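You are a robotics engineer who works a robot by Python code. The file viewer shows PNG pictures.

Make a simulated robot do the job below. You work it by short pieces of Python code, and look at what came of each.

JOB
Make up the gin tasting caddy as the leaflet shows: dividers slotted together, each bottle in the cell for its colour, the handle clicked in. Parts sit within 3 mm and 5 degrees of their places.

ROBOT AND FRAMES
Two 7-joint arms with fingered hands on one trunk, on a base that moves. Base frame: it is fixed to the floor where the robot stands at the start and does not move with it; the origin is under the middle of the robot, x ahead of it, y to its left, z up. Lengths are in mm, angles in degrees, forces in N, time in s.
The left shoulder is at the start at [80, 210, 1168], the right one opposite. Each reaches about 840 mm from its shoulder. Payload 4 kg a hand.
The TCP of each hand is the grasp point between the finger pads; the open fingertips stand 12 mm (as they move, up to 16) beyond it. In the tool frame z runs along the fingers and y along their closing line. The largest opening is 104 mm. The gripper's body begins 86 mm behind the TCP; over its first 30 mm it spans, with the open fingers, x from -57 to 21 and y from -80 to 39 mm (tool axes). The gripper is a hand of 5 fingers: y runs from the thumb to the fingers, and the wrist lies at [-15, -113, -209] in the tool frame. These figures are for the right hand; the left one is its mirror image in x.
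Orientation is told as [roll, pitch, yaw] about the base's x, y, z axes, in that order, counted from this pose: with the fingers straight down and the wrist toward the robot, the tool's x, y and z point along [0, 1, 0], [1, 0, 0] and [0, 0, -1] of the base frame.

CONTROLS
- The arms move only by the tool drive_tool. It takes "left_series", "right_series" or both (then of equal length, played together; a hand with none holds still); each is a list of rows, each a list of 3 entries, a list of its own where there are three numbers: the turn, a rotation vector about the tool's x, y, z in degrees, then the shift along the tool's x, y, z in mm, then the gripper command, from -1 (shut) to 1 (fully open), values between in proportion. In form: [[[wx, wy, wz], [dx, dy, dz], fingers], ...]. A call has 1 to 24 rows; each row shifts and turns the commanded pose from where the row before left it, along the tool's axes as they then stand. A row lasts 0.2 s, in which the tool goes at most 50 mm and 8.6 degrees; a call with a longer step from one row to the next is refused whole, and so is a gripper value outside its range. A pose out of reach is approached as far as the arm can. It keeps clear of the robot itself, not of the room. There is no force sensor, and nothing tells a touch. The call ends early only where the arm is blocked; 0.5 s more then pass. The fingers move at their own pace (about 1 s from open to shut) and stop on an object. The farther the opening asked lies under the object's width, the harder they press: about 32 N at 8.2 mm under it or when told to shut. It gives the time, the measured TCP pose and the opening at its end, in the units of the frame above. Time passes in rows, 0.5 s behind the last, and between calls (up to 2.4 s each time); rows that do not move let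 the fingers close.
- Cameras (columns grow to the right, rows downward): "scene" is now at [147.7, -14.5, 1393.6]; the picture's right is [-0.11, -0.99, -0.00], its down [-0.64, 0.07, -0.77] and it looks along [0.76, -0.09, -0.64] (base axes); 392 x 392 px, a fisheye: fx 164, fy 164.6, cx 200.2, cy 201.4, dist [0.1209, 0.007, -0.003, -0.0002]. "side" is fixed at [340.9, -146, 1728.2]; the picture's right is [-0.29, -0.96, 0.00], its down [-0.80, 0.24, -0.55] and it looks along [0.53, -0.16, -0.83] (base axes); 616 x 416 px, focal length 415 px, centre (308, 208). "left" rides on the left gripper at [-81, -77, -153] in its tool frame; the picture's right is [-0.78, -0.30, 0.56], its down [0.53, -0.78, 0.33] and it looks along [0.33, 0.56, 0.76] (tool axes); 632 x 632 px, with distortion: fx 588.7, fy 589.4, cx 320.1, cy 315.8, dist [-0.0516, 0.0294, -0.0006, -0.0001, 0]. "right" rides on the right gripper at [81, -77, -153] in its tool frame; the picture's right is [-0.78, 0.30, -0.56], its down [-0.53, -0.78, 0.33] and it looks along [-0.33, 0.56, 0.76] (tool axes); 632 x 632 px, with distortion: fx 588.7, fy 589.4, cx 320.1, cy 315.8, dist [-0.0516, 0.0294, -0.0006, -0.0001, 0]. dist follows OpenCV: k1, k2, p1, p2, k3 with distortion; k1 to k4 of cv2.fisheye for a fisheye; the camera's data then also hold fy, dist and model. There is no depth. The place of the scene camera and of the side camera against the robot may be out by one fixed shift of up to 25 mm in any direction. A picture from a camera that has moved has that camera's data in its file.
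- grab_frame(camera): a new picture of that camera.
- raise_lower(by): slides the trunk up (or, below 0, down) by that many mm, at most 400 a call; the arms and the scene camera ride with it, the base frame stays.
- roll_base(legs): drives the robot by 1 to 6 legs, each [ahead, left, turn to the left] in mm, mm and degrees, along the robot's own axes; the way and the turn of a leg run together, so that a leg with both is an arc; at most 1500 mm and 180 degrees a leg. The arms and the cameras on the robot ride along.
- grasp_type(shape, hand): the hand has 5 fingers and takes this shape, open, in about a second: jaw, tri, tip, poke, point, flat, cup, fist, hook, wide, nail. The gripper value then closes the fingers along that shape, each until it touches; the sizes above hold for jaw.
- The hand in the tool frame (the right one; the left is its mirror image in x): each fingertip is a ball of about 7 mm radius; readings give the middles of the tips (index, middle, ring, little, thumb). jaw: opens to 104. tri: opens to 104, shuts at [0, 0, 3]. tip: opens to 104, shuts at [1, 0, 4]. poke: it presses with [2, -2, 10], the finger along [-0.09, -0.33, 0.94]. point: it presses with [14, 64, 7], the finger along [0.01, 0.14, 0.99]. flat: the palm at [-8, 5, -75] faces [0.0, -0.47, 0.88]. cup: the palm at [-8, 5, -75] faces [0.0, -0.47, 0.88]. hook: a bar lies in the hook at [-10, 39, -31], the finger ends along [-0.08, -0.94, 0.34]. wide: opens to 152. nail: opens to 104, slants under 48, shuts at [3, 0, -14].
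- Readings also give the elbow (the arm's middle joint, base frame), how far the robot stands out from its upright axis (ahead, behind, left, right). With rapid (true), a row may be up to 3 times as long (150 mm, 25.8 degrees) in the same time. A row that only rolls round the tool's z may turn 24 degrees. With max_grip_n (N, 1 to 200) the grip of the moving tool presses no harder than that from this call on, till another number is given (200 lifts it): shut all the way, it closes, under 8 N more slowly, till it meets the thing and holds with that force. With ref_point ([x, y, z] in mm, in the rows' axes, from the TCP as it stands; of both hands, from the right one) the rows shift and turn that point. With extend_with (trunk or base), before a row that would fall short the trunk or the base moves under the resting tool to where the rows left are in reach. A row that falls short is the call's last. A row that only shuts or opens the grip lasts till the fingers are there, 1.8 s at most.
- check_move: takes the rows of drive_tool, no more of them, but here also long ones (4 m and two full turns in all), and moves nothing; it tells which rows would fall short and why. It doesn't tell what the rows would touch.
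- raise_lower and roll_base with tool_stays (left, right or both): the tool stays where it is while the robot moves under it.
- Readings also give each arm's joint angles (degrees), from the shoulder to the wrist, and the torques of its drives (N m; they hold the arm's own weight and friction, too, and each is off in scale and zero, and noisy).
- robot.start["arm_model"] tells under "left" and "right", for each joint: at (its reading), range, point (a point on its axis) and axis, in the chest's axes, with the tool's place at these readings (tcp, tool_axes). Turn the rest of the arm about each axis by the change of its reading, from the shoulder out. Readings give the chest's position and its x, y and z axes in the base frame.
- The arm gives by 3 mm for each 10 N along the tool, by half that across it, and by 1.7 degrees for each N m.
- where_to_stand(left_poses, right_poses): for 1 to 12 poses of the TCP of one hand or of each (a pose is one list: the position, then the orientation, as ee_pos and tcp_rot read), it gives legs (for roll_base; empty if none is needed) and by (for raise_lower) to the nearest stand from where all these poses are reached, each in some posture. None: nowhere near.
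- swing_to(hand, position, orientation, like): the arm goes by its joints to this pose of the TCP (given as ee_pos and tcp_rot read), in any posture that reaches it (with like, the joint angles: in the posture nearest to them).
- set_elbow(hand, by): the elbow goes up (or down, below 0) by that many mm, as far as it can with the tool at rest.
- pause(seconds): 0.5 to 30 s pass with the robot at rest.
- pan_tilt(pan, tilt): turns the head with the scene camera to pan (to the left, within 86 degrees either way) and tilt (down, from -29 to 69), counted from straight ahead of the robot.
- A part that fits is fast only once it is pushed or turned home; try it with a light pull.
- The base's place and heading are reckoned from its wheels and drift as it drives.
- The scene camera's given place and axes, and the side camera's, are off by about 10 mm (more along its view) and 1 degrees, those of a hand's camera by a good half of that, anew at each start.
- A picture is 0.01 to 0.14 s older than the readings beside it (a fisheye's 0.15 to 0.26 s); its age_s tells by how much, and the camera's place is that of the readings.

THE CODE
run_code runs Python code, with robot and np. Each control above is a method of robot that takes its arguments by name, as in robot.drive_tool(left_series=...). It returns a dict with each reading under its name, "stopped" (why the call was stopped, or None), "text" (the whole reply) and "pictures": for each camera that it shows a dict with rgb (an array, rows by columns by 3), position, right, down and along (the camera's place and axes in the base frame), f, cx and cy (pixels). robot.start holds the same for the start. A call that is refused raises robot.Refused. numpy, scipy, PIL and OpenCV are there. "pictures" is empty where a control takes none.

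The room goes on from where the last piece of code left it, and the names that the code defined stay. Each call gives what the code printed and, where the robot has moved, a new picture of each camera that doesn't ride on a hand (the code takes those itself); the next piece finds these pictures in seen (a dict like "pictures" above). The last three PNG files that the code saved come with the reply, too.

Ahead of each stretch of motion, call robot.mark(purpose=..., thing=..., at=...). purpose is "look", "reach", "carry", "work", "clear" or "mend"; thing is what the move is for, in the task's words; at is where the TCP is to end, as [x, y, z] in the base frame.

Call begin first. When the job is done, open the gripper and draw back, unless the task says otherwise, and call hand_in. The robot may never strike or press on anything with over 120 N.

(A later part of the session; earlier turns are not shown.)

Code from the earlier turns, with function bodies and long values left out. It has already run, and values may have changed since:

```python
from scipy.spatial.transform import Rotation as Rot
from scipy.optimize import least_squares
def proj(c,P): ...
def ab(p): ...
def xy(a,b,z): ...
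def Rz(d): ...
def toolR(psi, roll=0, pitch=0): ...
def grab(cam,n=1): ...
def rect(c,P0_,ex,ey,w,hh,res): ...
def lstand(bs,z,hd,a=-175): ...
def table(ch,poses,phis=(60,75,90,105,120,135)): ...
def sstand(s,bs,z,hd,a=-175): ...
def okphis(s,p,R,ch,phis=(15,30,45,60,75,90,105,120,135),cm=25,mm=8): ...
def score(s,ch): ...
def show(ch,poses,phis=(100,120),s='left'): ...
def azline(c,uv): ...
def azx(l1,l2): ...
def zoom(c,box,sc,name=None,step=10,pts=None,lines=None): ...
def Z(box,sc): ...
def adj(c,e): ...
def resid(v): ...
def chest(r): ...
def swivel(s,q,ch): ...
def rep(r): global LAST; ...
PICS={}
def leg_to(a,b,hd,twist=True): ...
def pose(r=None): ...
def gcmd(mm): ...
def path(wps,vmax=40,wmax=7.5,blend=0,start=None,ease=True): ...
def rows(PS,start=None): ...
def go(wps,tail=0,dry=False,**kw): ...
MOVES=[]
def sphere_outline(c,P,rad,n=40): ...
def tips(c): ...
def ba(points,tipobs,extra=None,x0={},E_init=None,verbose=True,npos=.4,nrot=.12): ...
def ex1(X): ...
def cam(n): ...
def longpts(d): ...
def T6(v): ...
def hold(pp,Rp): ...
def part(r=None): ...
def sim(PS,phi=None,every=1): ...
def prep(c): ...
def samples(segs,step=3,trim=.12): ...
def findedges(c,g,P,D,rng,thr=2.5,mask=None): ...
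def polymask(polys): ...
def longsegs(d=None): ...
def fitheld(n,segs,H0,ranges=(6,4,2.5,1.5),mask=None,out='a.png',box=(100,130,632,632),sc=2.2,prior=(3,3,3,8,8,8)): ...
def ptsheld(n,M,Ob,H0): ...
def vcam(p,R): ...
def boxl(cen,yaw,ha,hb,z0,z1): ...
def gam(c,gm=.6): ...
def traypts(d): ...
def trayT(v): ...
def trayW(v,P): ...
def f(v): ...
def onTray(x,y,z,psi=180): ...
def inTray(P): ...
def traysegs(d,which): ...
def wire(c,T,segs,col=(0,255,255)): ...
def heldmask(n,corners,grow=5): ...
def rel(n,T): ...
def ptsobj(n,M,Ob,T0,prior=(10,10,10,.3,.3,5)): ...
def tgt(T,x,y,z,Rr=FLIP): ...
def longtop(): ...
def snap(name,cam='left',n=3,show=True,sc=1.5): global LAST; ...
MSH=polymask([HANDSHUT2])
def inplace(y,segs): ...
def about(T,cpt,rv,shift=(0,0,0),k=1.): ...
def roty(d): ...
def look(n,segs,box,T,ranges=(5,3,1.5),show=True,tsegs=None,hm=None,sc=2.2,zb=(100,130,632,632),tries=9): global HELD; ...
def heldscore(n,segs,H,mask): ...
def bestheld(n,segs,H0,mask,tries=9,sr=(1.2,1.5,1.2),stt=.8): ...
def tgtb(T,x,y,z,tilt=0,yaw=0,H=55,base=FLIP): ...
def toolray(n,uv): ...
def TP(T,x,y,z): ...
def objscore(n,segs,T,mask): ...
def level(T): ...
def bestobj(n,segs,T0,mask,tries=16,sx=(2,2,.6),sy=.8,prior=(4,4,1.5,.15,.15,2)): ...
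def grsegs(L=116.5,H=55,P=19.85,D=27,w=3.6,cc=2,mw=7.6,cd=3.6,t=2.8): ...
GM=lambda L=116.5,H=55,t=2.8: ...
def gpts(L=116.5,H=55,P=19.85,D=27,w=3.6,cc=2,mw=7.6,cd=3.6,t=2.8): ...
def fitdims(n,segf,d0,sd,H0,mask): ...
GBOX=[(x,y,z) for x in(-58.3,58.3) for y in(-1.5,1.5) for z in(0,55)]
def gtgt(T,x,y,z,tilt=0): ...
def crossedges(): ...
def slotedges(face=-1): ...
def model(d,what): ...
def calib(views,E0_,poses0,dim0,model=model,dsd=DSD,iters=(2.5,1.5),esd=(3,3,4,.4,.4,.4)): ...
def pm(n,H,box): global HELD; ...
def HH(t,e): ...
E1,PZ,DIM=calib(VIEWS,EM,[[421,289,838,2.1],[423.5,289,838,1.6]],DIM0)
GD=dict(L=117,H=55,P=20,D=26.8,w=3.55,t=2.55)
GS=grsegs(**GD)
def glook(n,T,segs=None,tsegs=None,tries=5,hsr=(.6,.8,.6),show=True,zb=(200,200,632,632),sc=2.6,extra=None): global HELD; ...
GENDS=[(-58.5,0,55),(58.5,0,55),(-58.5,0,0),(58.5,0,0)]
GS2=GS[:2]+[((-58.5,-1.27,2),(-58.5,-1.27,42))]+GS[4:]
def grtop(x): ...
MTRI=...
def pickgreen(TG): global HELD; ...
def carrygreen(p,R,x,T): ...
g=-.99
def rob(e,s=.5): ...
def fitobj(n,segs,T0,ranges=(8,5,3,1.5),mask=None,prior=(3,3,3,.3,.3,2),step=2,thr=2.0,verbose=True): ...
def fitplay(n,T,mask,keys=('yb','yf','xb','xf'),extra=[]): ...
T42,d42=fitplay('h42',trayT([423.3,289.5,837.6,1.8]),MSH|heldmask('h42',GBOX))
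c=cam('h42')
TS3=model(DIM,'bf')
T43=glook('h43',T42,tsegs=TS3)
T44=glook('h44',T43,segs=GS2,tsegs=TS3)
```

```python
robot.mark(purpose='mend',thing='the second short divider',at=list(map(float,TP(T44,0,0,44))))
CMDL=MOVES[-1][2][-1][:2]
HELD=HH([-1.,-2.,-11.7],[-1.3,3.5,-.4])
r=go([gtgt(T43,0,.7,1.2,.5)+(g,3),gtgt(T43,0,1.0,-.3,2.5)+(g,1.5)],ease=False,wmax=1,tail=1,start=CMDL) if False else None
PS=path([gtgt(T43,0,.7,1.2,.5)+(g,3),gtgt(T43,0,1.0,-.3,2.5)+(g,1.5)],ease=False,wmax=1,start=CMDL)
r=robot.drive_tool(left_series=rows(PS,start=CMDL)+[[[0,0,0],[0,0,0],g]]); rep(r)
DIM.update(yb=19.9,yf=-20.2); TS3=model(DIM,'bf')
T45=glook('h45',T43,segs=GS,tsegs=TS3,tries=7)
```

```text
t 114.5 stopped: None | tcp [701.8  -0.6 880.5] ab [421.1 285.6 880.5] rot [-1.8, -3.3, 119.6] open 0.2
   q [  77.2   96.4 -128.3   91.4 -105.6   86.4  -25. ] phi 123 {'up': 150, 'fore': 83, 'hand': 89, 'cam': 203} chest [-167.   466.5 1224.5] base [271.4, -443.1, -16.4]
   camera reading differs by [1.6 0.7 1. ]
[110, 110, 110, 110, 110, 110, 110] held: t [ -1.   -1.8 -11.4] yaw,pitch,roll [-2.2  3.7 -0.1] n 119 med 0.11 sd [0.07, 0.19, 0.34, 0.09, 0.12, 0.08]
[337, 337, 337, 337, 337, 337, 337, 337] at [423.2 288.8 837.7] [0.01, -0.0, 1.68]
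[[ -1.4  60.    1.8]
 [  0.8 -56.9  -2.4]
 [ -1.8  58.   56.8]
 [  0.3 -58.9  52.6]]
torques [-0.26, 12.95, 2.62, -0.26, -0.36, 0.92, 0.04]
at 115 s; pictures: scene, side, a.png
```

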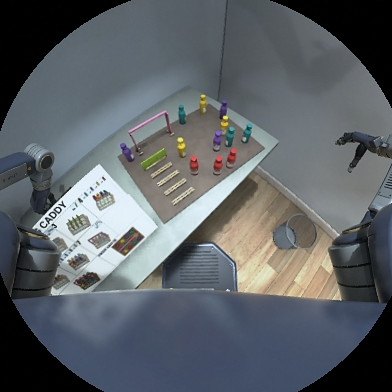

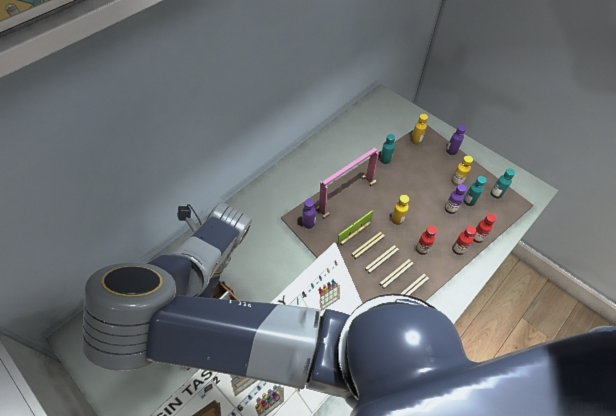

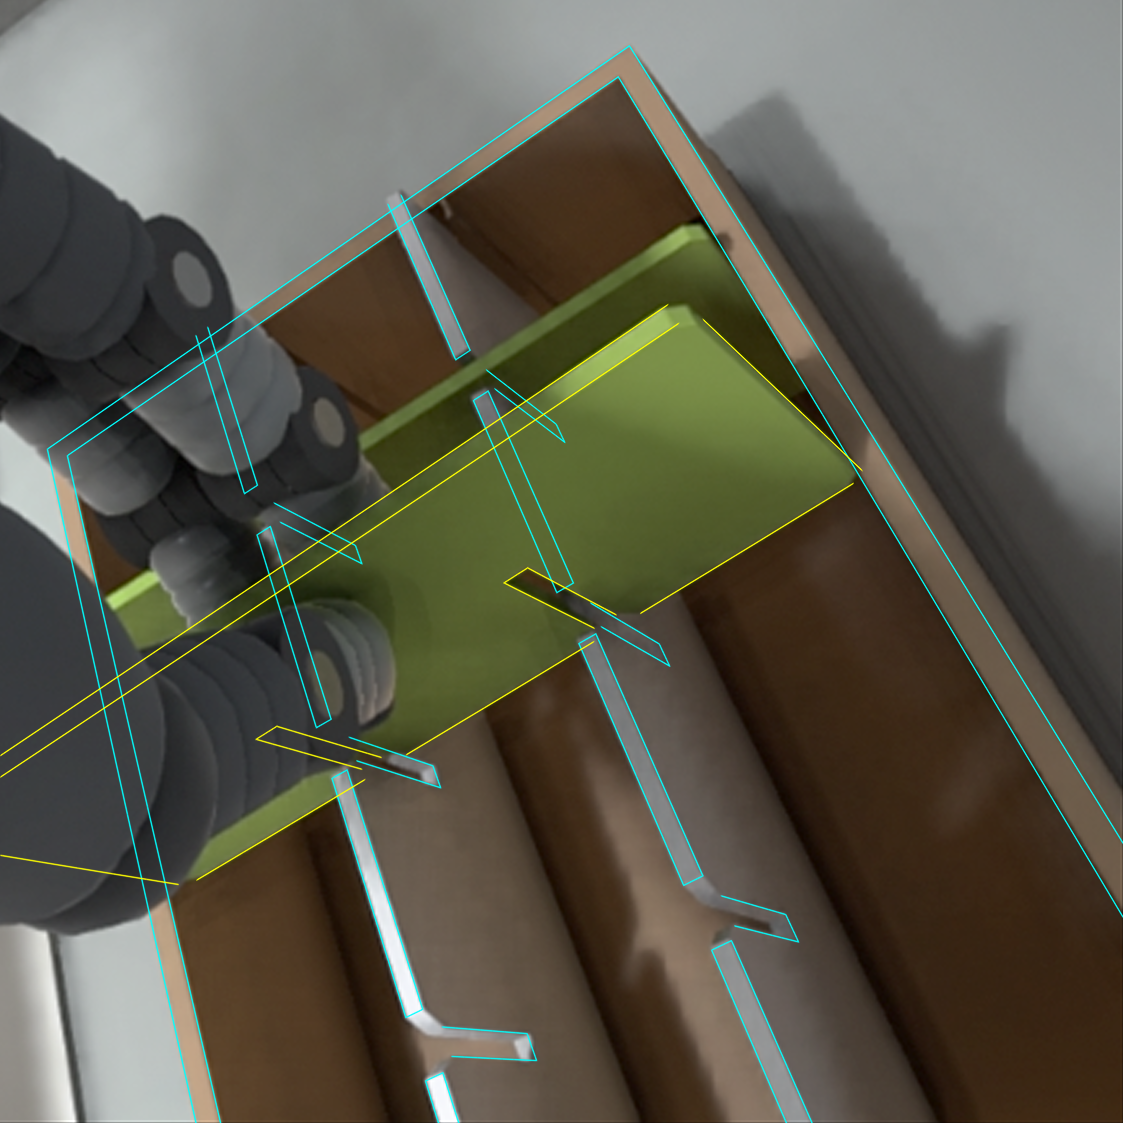

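```python
r=go([gtgt(T45,-.2,-.3,-1.0,2.6)+(g,1.0),gtgt(T45,-.2,-.4,-4.5,1.3)+(g,1.5),gtgt(T45,-.2,-.1,-10,0)+(g,3)],ease=False,wmax=1,tail=0)
T46=glook('h46',T45,segs=GS2,tsegs=TS3)
```

```text
t 116.3 stopped: None | tcp [702.7  -1.1 871.1] ab [421.7 286.5 871.1] rot [0.0, -4.2, 118.6] open 0.2
   q [  75.7   94.8 -129.4   89.3 -105.6   86.5  -26.8] phi 123 {'up': 143, 'fore': 81, 'hand': 92, 'cam': 208} chest [-166.6  466.8 1224.5] base [271.4, -443.1, -16.4]
   rows 7 err [-0.1 -0.5 -0.3] [0.6 0.  0.1]
   camera reading differs by [-0.1 -0.2 -2.2]
[79, 79, 79, 73, 40] held: t [-1.2 -2.6 -9.7] yaw,pitch,roll [-3.2  3.3 -0.6] n 91 med 0.15 sd [0.09, 0.26, 0.45, 0.13, 0.2, 0.11]
[289, 289, 289, 288, 288, 288, 224, 153] at [423.  289.  837.4] [0.01, 0.0, 1.72]
[[ -1.1  59.  -12.2]
 [  1.1 -58.  -13.6]
 [ -0.3  58.3  42.8]
 [  1.9 -58.7  41.4]]
torques [-0.3, 11.85, 2.07, -0.12, -0.11, 1.01, 0.04]
at 116 s; pictures: scene, side, a.png
```

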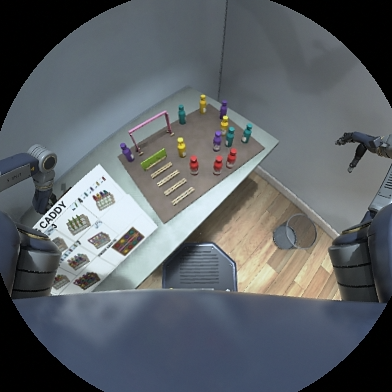

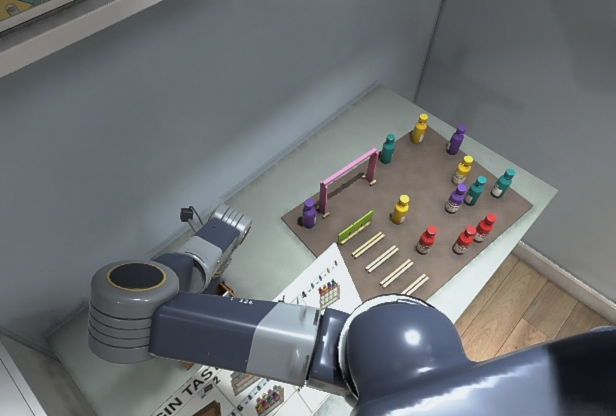

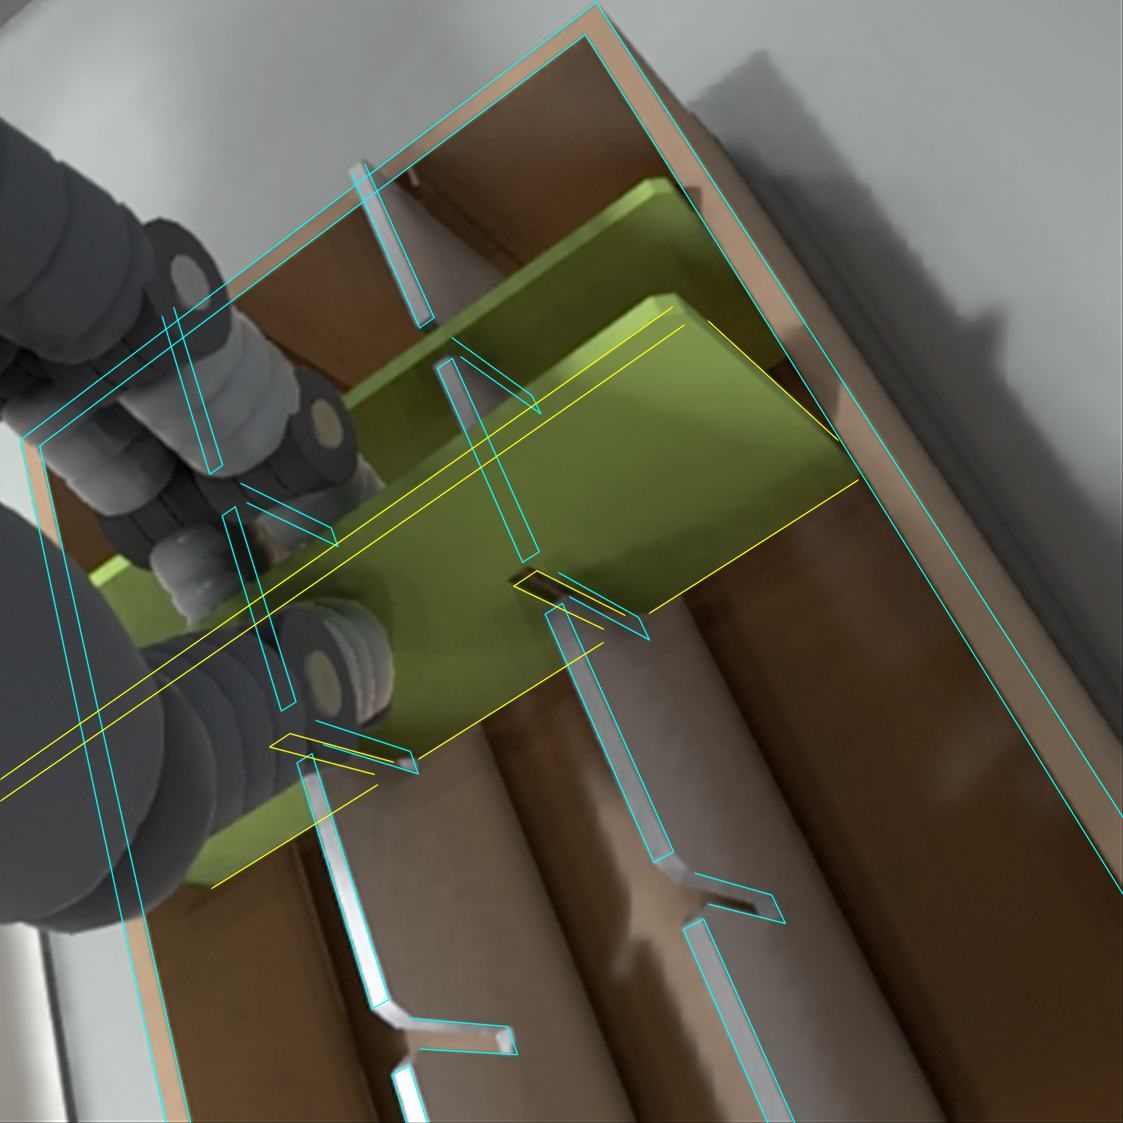

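```python
zO=Z((200,200),2.6)
H=ptsheld('h46',gpts(**GD),dict(fTL=zO(650,296),TL1=zO(660,314),TL2=zO(686,308),d1=zO(529,566),d2=zO(507,581),m1=zO(649,613),m3=zO(419,759),BR2=zO(212,888)),HH([-1,-1.8,-11.4],[-2.2,3.7,-.1]))
HELD=bestheld('h46',GS2,H,MSH,3,sr=(.3,.3,.3),stt=.2); print(rel('h46',T46)(GENDS)); c=cam('h46'); p,R=part()
zoom(gam(PICS['h46'],.7),(200,200,632,632),2.6,'a.png',lines=wire(c,(R,p),GS2,(255,255,0)))
```

```text
[99, 99, 99] held: t [ -0.8  -1.2 -11.3] yaw,pitch,roll [-2.8  5.5 -1.4] n 110 med 0.12 sd [0.08, 0.24, 0.41, 0.12, 0.16, 0.1]
[[  0.   59.4  -9.7]
 [  1.5 -57.6 -12.7]
 [ -1.3  57.9  45.3]
 [  0.2 -59.   42.2]]
at 116 s; pictures: a.png
```

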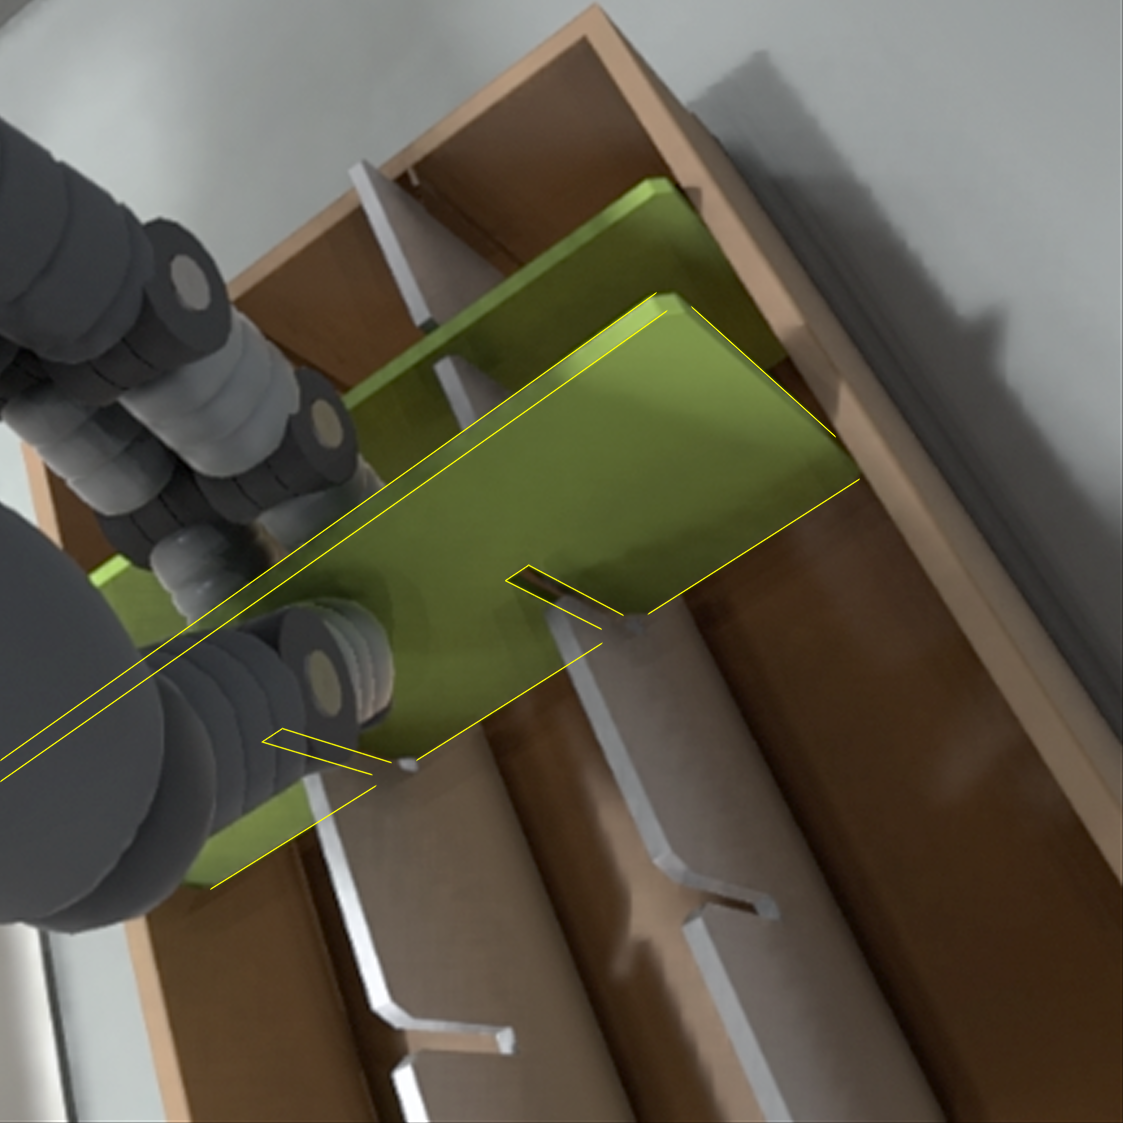

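```python
import inspect
p,R=pose(); print(ab(p), p)
print(T46)
print(HELD)
for z in (-10,-15,-27,-47):
    t=gtgt(T46,-.2,0,z,0); print(z, ab(t[0]), t[0])
```

```text
[421.6 286.5 870. ] [702.7  -1.2 870. ]
(array([[ 0.5,  0.9, -0. ],
       [-0.9,  0.5, -0. ],
       [-0. ,  0. ,  1. ]]), array([705.1,  -2.7, 837.4]))
(array([[ 1. ,  0. , -0. ],
       [-0.1,  1. , -0.1],
       [ 0. ,  0.1,  1. ]]), array([ -0.8,  -1.2, -11.3]))
-10 [421.9 286.6 871.3] [702.9  -1.1 871.3]
-15 [421.9 286.6 866.3] [702.9  -1.1 866.3]
-27 [421.9 286.6 854.3] [702.9  -1.1 854.3]
-47 [421.9 286.6 834.3] [702.9  -1.1 834.3]
at 116 s; pictures: none, as the robot has not moved
```

```python
robot.mark(purpose='carry',thing='second short green divider',at=[float(v) for v in gtgt(T46,-.2,0,-45,0)[0]])
t1=gtgt(T46,-.2,0,-15,0); t2=gtgt(T46,-.2,0,-27,0)
go([(t1[0],t1[1],-0.99,5),(t2[0],t2[1],-0.99,4)],tail=1)
T47=glook('h47',T46)
```

```text
t 117.5 stopped: None | tcp [702.7  -1.2 856.1] ab [421.6 286.5 856.1] rot [1.7, -5.2, 117.4] open 0.2
   q [  74.    92.8 -130.9   86.7 -106.1   86.3  -28.1] phi 124 {'up': 135, 'fore': 78, 'hand': 97, 'cam': 215} chest [-166.7  467.2 1224.5] base [271.4, -443.1, -16.4]
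   rows 6 err [-0.2 -0.1  1.8] [-0.2 -0.1 -0.4]
[75, 72, 51, 49, 47] held: t [-0.3  0.5 -5.6] yaw,pitch,roll [-4.2  7.9  0.7] n 98 med 0.16 sd [0.1, 0.37, 0.61, 0.19, 0.24, 0.15]
[255, 255, 255, 254, 254, 254, 254, 254] at [422.7 289.2 837.7] [0.01, -0.01, 1.67]
[[ -1.1  56.6 -32.4]
 [  1.  -60.3 -28.4]
 [ -3.7  58.5  22.5]
 [ -1.5 -58.4  26.5]]
torques [0.31, 11.44, 1.44, 0.02, -0.03, 1.35, 0.01]
at 118 s; pictures: scene, side, a.png
```

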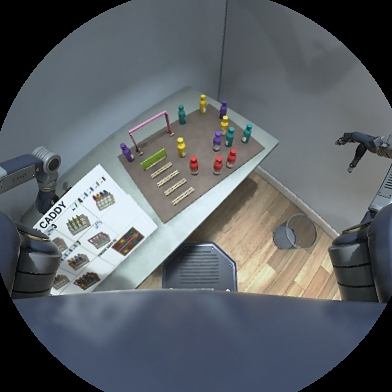

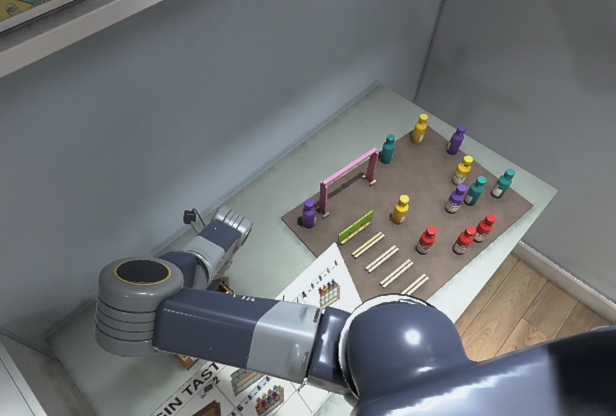

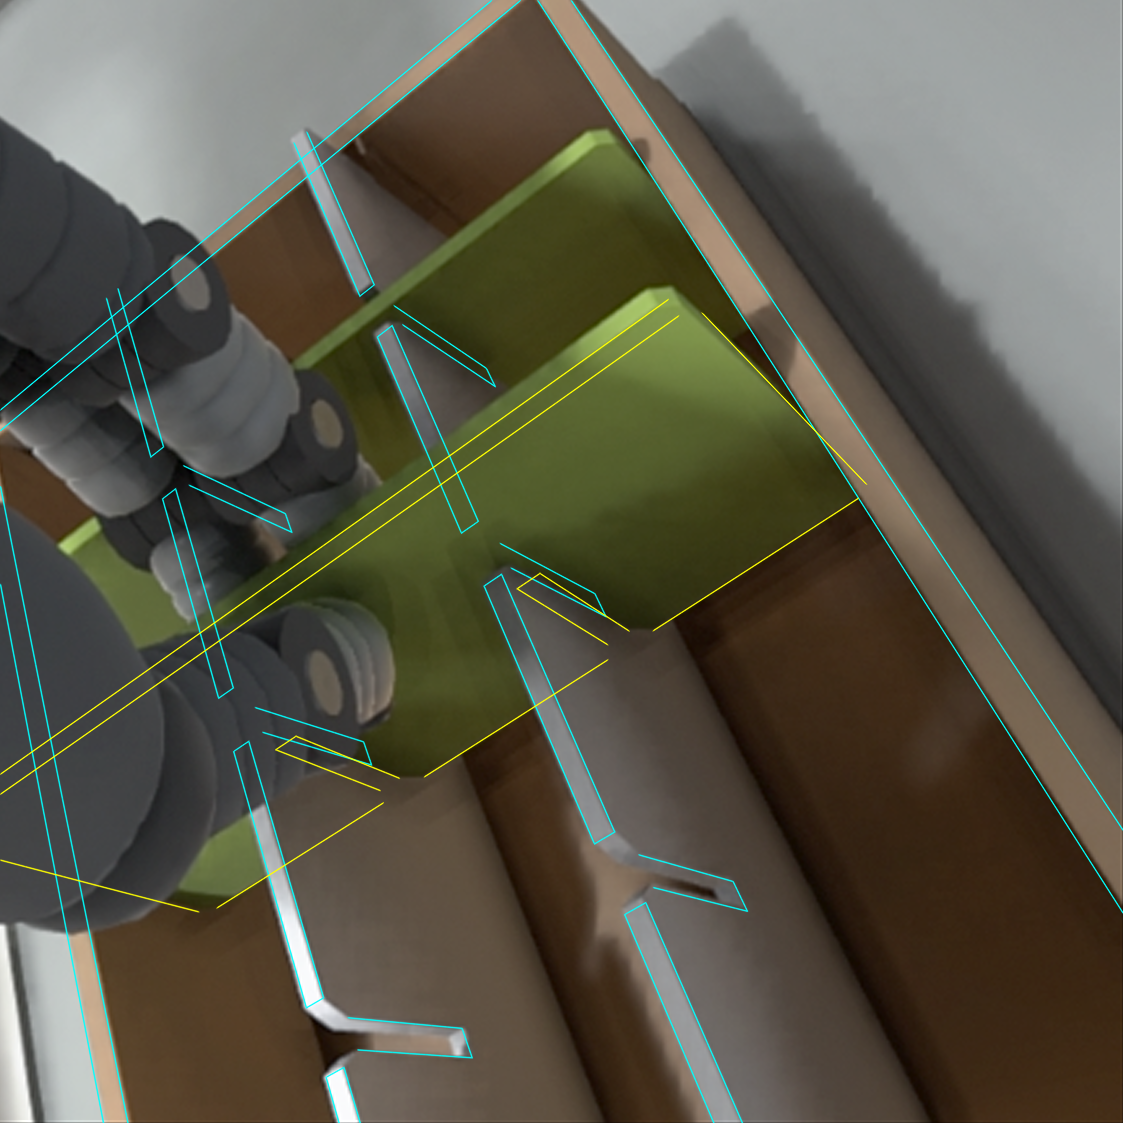

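```python
H0=HH([-0.8,-1.2,-11.3],[-4.6,3.3,.4]); print(H0)
HELD=bestheld('h46',GS,H0,MSH,9,sr=(.6,.8,.6),stt=.4)
H46=HELD
HELD=bestheld('h47',GS[:4],H46,MSH,1)
print(rel('h47',T47)(GENDS))
HELD=H46
print(rel('h47',T47)(GENDS))
c=cam('h47'); p,R=part(PICS['h47']['read'])
zoom(gam(PICS['h47'],.7),(200,200,632,632),2.6,'a.png',lines=wire(c,T47,TS3)+wire(c,(R,p),GS,(255,255,0)))
```

```text
(array([[ 1. ,  0.1,  0. ],
       [-0.1,  1. , -0.1],
       [-0. ,  0.1,  1. ]]), array([ -0.8,  -1.2, -11.3]))
[100, 100, 100, 100, 100, 100, 77, 60, 54] held: t [ -0.8  -1.3 -11.4] yaw,pitch,roll [-2.8  5.5 -1.3] n 114 med 0.13 sd [0.08, 0.23, 0.39, 0.11, 0.15, 0.09]
[43] held: t [ 0.1  1.8 -6.6] yaw,pitch,roll [-4.2  6.3 -0.2] n 55 med 0.13 sd [0.22, 0.84, 1.51, 1.5, 0.47, 0.41]
[[ -3.9  57.1 -30.4]
 [ -1.8 -59.8 -28.2]
 [ -4.9  58.2  24.5]
 [ -2.8 -58.8  26.8]]
[[  0.2  59.  -25. ]
 [ -0.4 -58.  -24.8]
 [  0.   59.1  30. ]
 [ -0.6 -57.9  30.2]]
at 118 s; pictures: a.png
```

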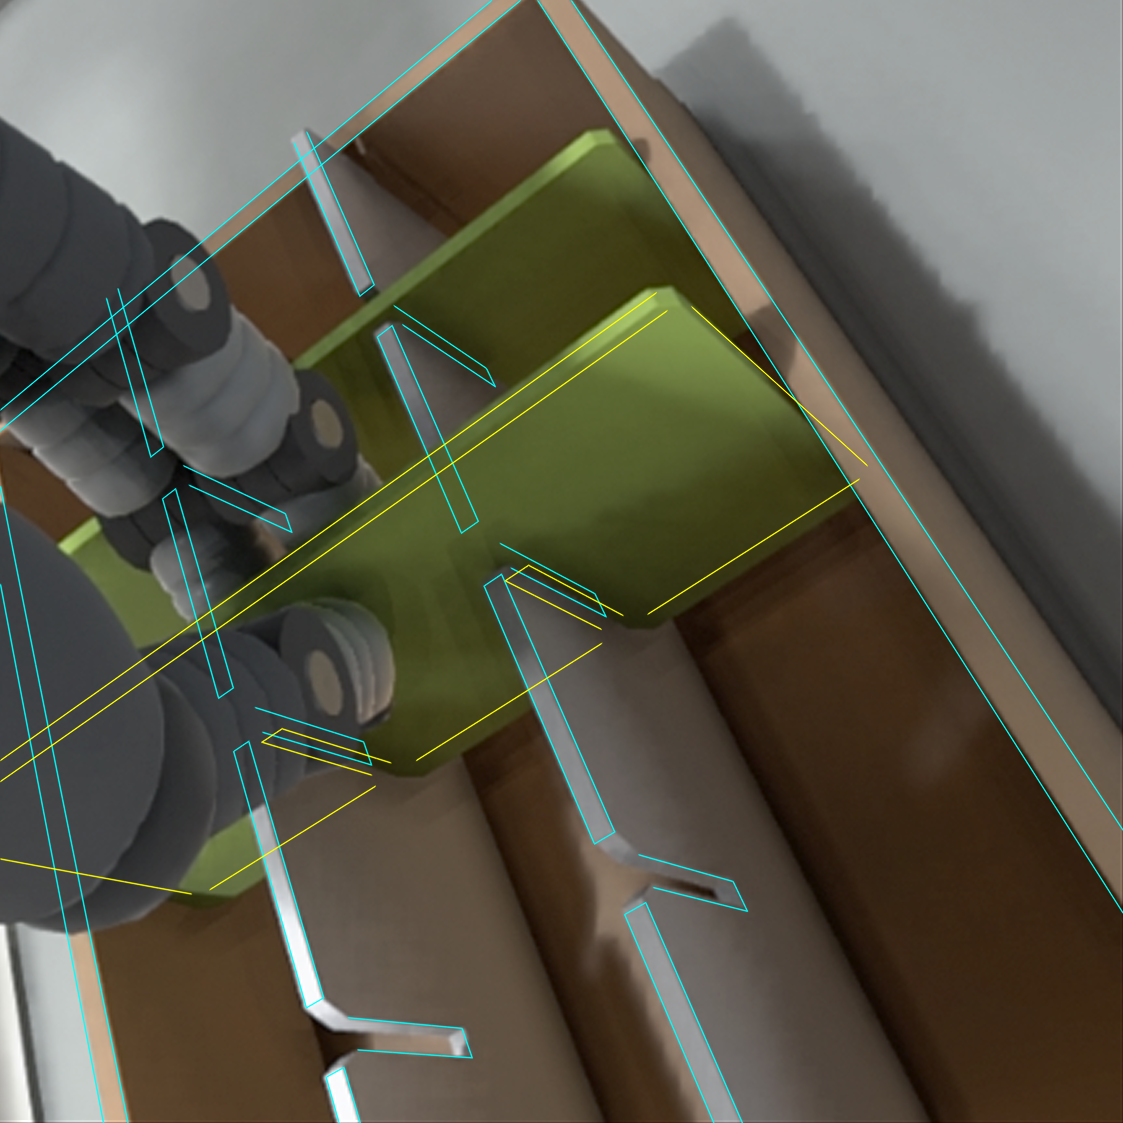

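```python
print(GS)
for sr,stt in (((1,3,1),1.5),((2,4,2),2.5)):
    H=bestheld('h47',GS,H46,MSH,24,sr=sr,stt=stt); HELD=H
    print(rel('h47',T47)(GENDS))
c=cam('h47'); p,R=part(PICS['h47']['read'])
zoom(gam(PICS['h47'],.7),(200,200,632,632),2.6,'a.png',lines=wire(c,(R,p),GS,(255,255,0)))
zoom(gam(PICS['h46'],.7),(200,200,632,632),2.6,'b.png')
```

```text
[((-56.5, -1.275, 0), (56.5, -1.275, 0)), ((-56.5, 1.275, 0), (56.5, 1.275, 0)), ((-58.5, -1.275, 2), (-58.5, -1.275, 53)), ((58.5, -1.275, 2), (58.5, -1.275, 53)), ((-56.5, -1.275, 55), (-23.8, -1.275, 55)), ((-16.2, -1.275, 55), (16.2, -1.275, 55)), ((23.8, -1.275, 55), (56.5, -1.275, 55)), ((-21.775, -1.275, 26.8), (-21.775, -1.275, 51.4)), ((-18.225, -1.275, 26.8), (-18.225, -1.275, 51.4)), ((-21.775, -1.275, 26.8), (-18.225, -1.275, 26.8)), ((18.225, -1.275, 26.8), (18.225, -1.275, 51.4)), ((21.775, -1.275, 26.8), (21.775, -1.275, 51.4)), ((18.225, -1.275, 26.8), (21.775, -1.275, 26.8))]
[92, 89, 76, 76, 75, 75, 75, 74, 74, 71, 71, 70, 66, 64, 58, 54, 50, 48, 47, 39, 37, 35, 30, 28] held: t [ 0.2  0.3 -9.3] yaw,pitch,roll [-3.   9.2 -1.9] n 107 med 0.12 sd [0.11, 0.39, 0.64, 0.2, 0.23, 0.14]
[[  1.8  58.4 -26.3]
 [  1.7 -58.6 -27.1]
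 [ -2.   58.   28.6]
 [ -2.1 -59.   27.7]]
[91, 85, 73, 60, 54, 50, 48, 44, 42, 42, 41, 39, 38, 35, 35, 32, 32, 27, 22, 22, 22, 20, 12, 10] held: t [ 0.2  0.2 -9.4] yaw,pitch,roll [-3.   9.2 -1.9] n 106 med 0.12 sd [0.11, 0.4, 0.66, 0.2, 0.23, 0.14]
[[  1.8  58.5 -26.2]
 [  1.7 -58.5 -27.1]
 [ -2.   58.   28.7]
 [ -2.1 -59.   27.8]]
at 118 s; pictures: a.png, b.png
```

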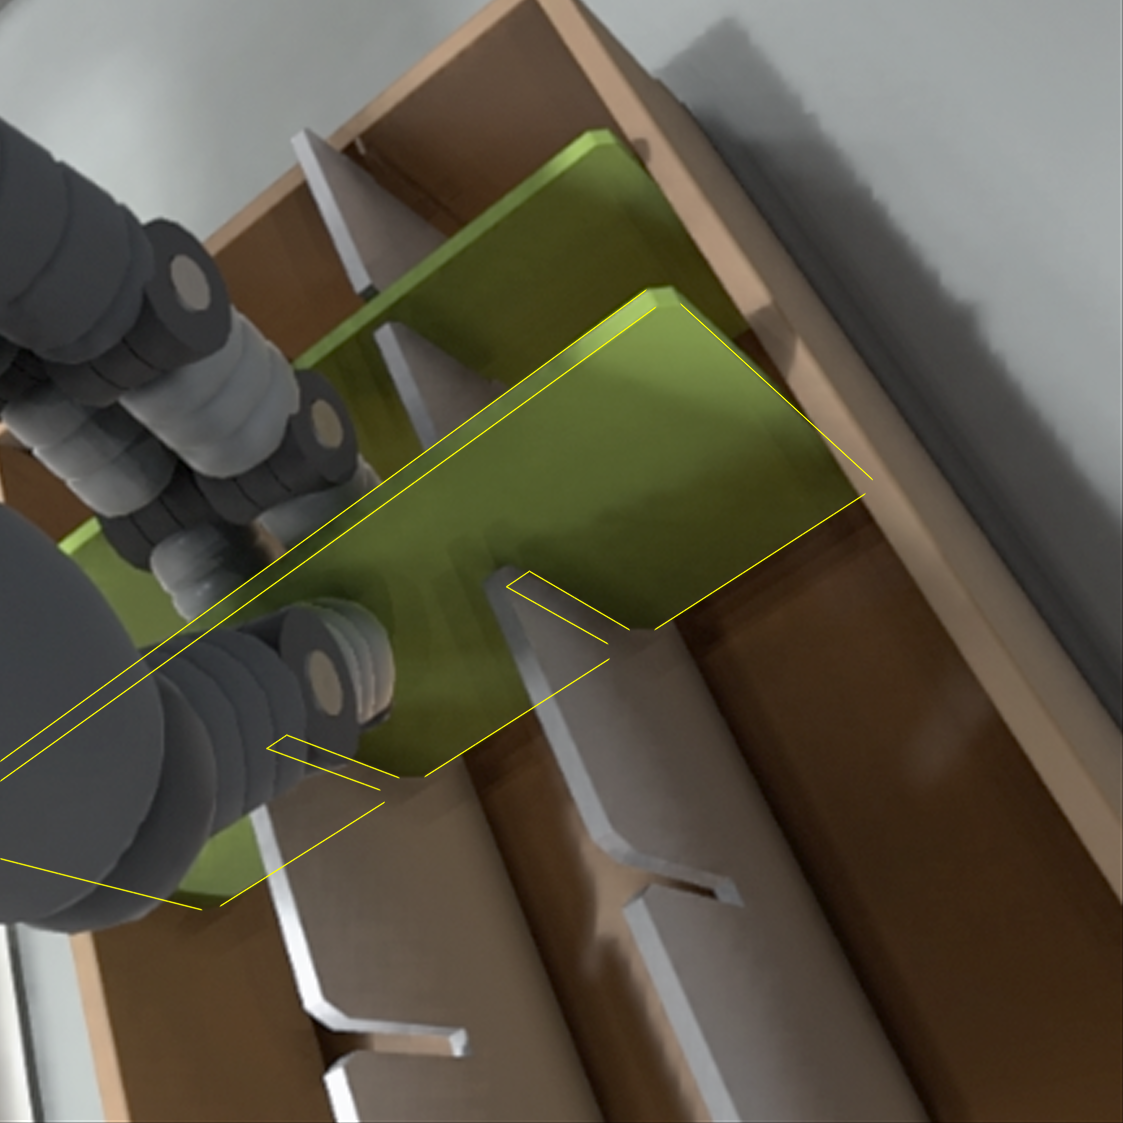

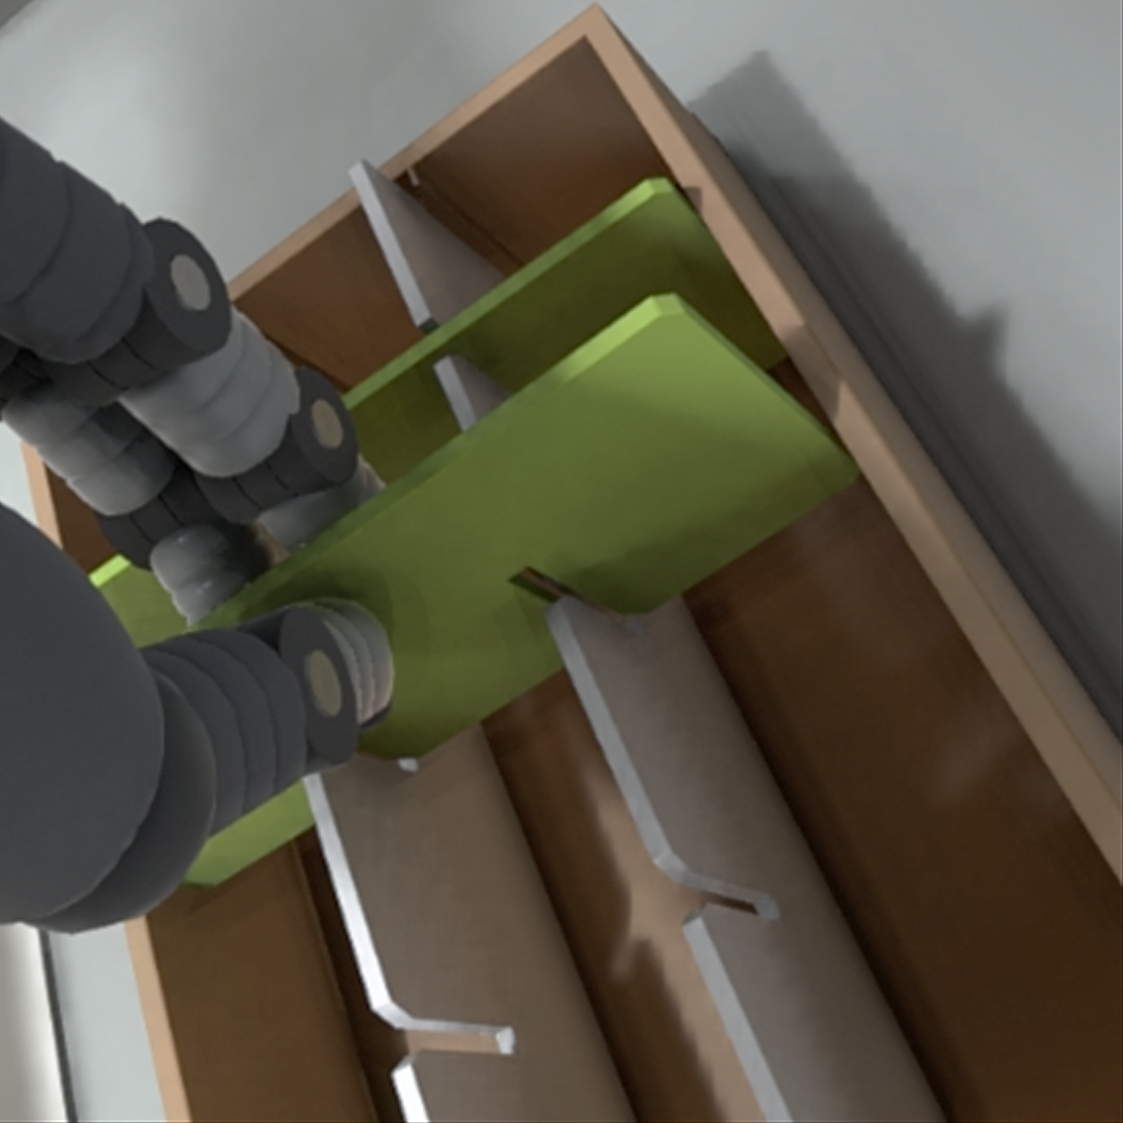

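```python
HELD=H
p,R=pose(); ex=T47[0][:,0]
go([(p+ex*1.0+[0,0,-8],R,-.99,4),(p+ex*1.0+[0,0,-19.5],R,-.99,4)],tail=1)
snap('h48',show=False)
T48=bestobj('h48',TS3,level(T47),MSH|heldmask('h48',GBOX),tries=10,sx=(1.2,1.2,.5),sy=.4,prior=(3,3,1,.03,.03,1))
print(LAST['left_joint torques'])
zoom(gam(PICS['h48'],.7),(200,100,632,632),2.2,'a.png',lines=wire(cam('h48'),T48,grtop(0)+grtop(-40)))
```

```text
t 119.0 stopped: None | tcp [703.3  -1.2 839.2] ab [422.2 286.8 839.2] rot [1.6, -5.4, 117.5] open 0.2
   q [  74.8   88.4 -129.    84.7 -110.1   88.1  -28.4] phi 120 {'up': 114, 'fore': 67, 'hand': 98, 'cam': 219} chest [-167.1  467.9 1222.6] base [271.4, -443.1, -16.4]
   rows 7 err [-0.3  0.6  2.2] [0.2 0.  0.1]
[253, 253, 252, 252, 251, 251, 251, 251] at [423.  288.8 838.1] [0.0, -0.0, 1.93]
[-0.11, 10.01, 1.74, 0.15, 0.17, 0.2, 0.03]
at 119 s; pictures: scene, side, a.png
```

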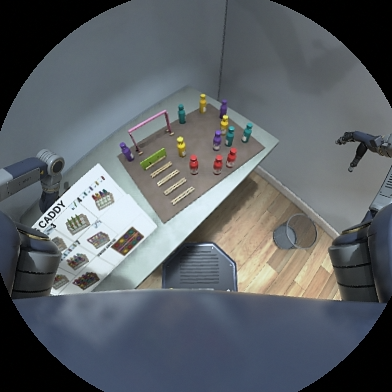

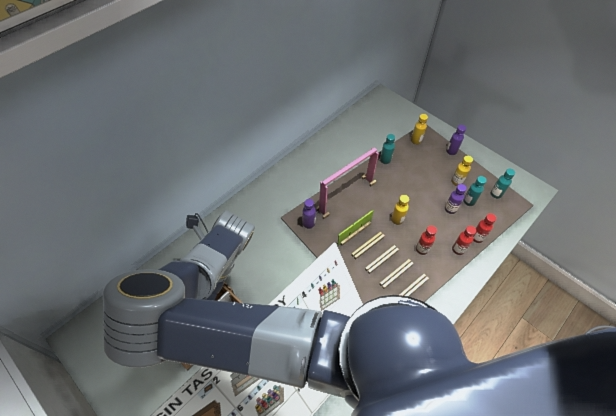

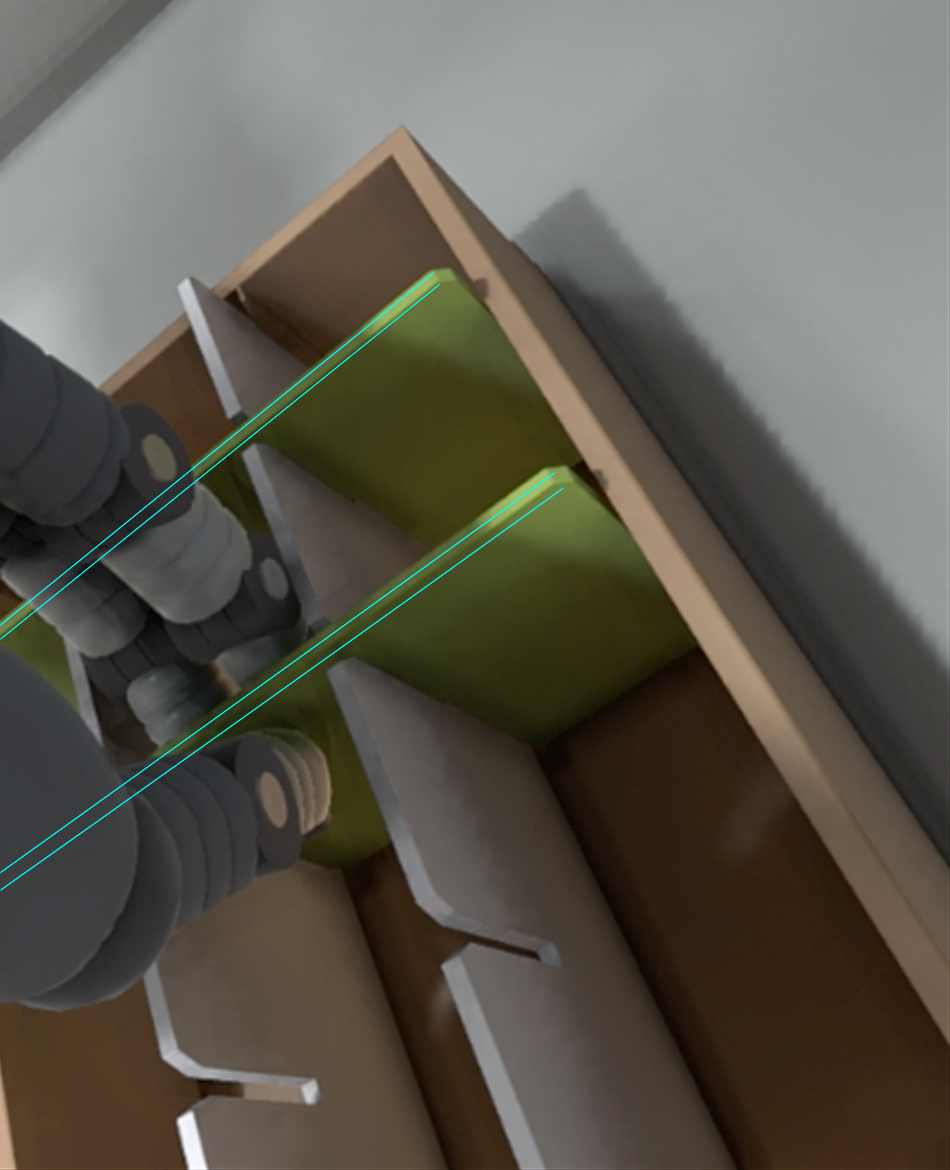

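```python
robot.mark(purpose='clear',thing='second short green divider',at=[float(v) for v in xy(420,315,915)])
p,R=pose()
go([(p+[0,0,2],R,gcmd(14),1.0),(p+[0,0,37],R,gcmd(14),14),(xy(420,315,915),toolR(100),gcmd(18))],blend=.5,tail=1)
snap('h49',show=False)
TS4=TS3+grtop(-40)
T49=bestobj('h49',TS3,level(T48),MTRI,tries=10,sx=(1.2,1.2,.5),sy=.4,prior=(3,3,1,.03,.03,1))
zoom(gam(PICS['h49'],.7),(150,150,632,632),2.3,'a.png',lines=wire(cam('h49'),T49,grtop(0)+grtop(-40)))
```

```text
t 122.0 stopped: None | tcp [713.1 -26.5 909.8] ab [418.5 313.7 909.8] rot [0.2, 0.3, 129.1] open 16.9
   q [  77.3   96.7 -118.7   88.5  -97.2   95.1  -23.7] phi 116 {'up': 146, 'fore': 114, 'hand': 101, 'cam': 218} chest [-166.1  466.  1221.5] base [271.4, -443.1, -16.4]
   rows 9 err [-2.   0.4 -5.2] [-0.4 -0.   0.1]
   camera reading differs by [ 2.6 -0.1  0.2]
[522, 522, 522, 522, 521, 521, 521, 521] at [422.4 289.3 836.6] [0.01, 0.0, 1.8]
at 122 s; pictures: scene, side, a.png
```

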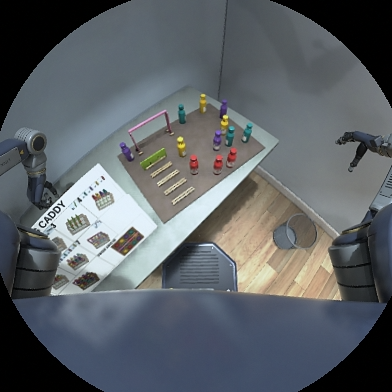

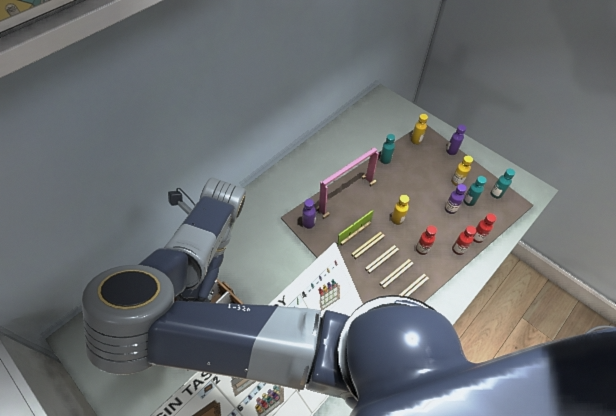

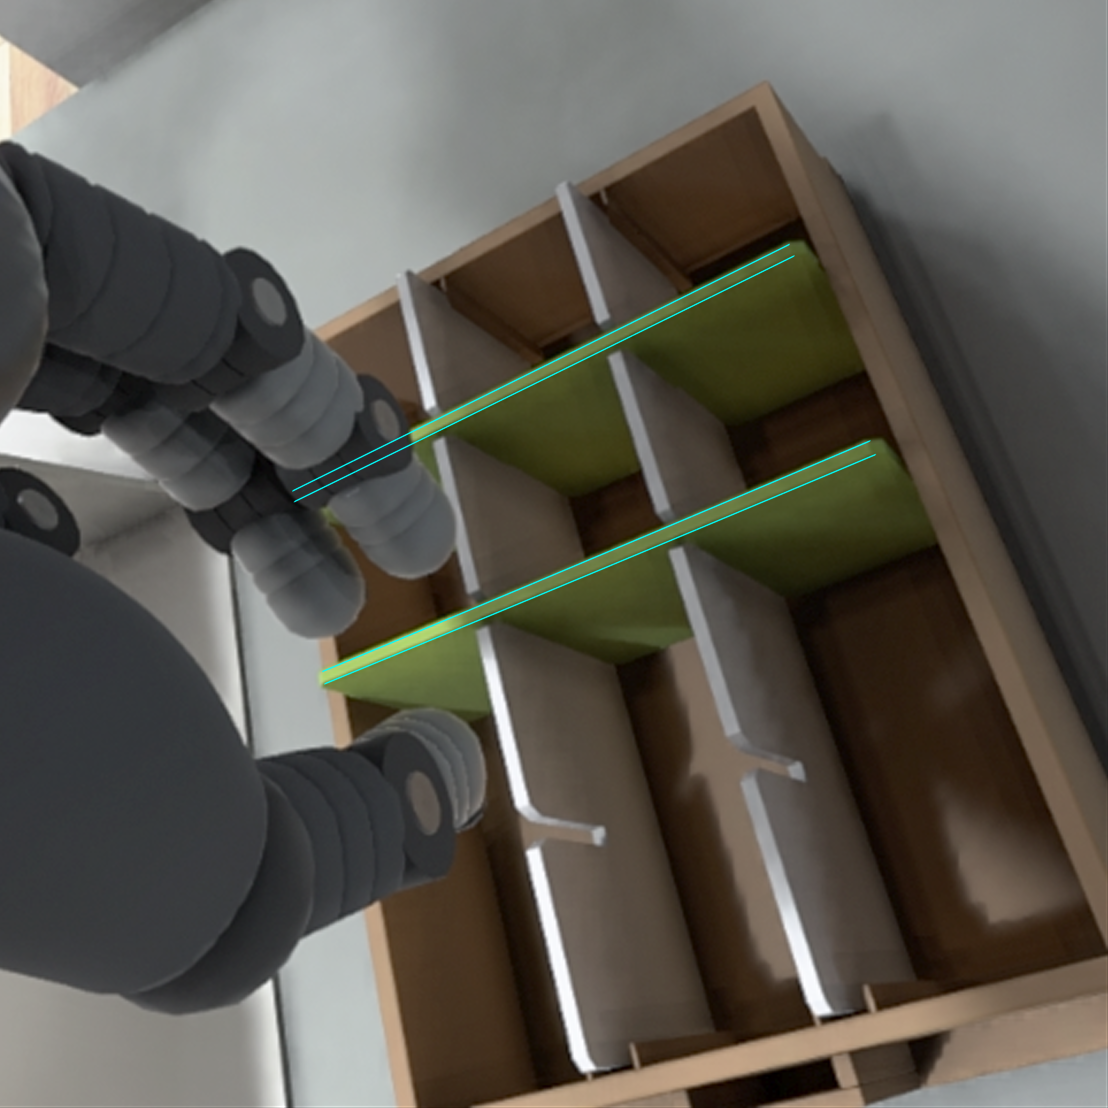

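```python
robot.mark(purpose='reach',thing='third short green divider',at=[float(v) for v in xy(317,703,837)])
g=gcmd(22)
W=[(xy(405,490,942),toolR(125),g),(xy(352,630,950),toolR(155),g),(xy(322,692,930),toolR(170),g),(xy(318,704,888),toolR(173),g,18)]
PS=go(W,blend=.6,vmax=40,tail=1,dry=True)
sim(PS,every=3)
```

```text
15 rows; every row is in reach
0 [418.  333.9 913.5] [  73.   97. -118.   87.  -94.   97.  -20.] m 18 dq 4 {'up': 145, 'fore': 120, 'hand': 101, 'cam': 220}
3 [408.3 450.7 934.8] [  54.   97. -117.   73.  -75.  104.   -1.] m 11 dq 6 {'up': 141, 'fore': 149, 'hand': 94, 'cam': 224}
6 [378.8 559.3 946. ] [  39.   96. -116.   60.  -58.  106.   21.] m 9 dq 8 {'up': 136, 'fore': 155, 'hand': 78, 'cam': 200}
9 [337.6 659.8 940.4] [  28.   93. -117.   50.  -44.   99.   43.] m 16 dq 7 {'up': 129, 'fore': 142, 'hand': 114, 'cam': 156}
12 [318.8 701.6 896.6] [  23.   88. -118.   44.  -40.   92.   51.] m 23 dq 2 {'up': 108, 'fore': 111, 'hand': 150, 'cam': 135}
13 [318. 704. 888.] [  22.   87. -119.   43.  -40.   91.   51.] m 24 dq 1 {'up': 103, 'fore': 106, 'hand': 154, 'cam': 134}
at 122 s; pictures: scene, side
```

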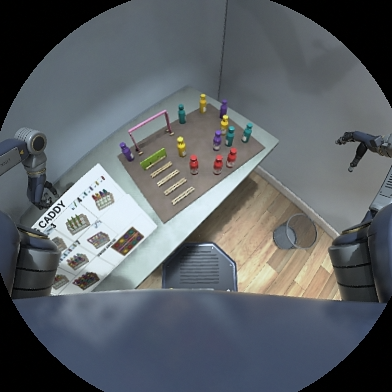

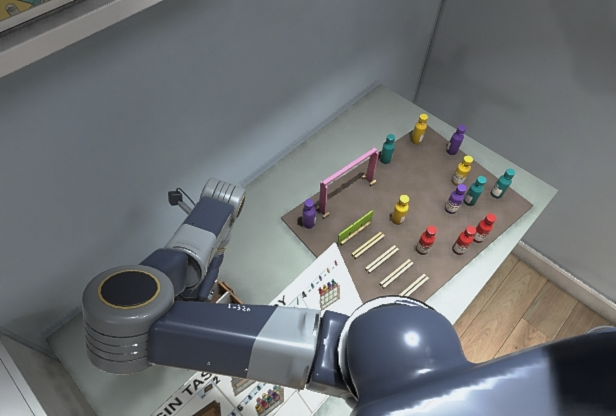

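```python
go(W,blend=.6,vmax=40,tail=1)
snap('h50',show=False)
TG=bestobj('h50',GS[:4],(toolR(173),xy(318,705,844)),MTRI,tries=12,sx=(2,2,.4),sy=.4,prior=(3,3,.7,.2,.1,1))
zoom(gam(PICS['h50'],.8),(0,0,632,632),1.7,'a.png',lines=wire(cam('h50'),TG,GS,(255,255,0)))
print(ab(TG[1]), np.degrees(Rot.from_matrix(TG[0]@toolR(173).T).as_rotvec()))
```

```text
t 125.3 stopped: None | tcp [ 813.5 -420.1  887.9] ab [315.5 706.6 887.9] rot [-0.5, 0.0, -158.2] open 21.3
   q [  23.4   83.6 -110.4   43.2  -48.9   93.1   53.5] phi 107 {'up': 90, 'fore': 96, 'hand': 154, 'cam': 133} chest [-167.2  468.8 1223.8] base [271.4, -443.1, -16.4]
   rows 15 err [-0.9 -3.5 -0.1] [ 0.5  0.2 -0.2]
[75, 75, 54, 52, 42, 42, 42, 42] at [315.7 704.9 844.4] [-180.0, -0.0, -7.12]
[315.7 704.9 844.4] [-0.  -0.  -0.1]
at 125 s; pictures: scene, side, a.png
```

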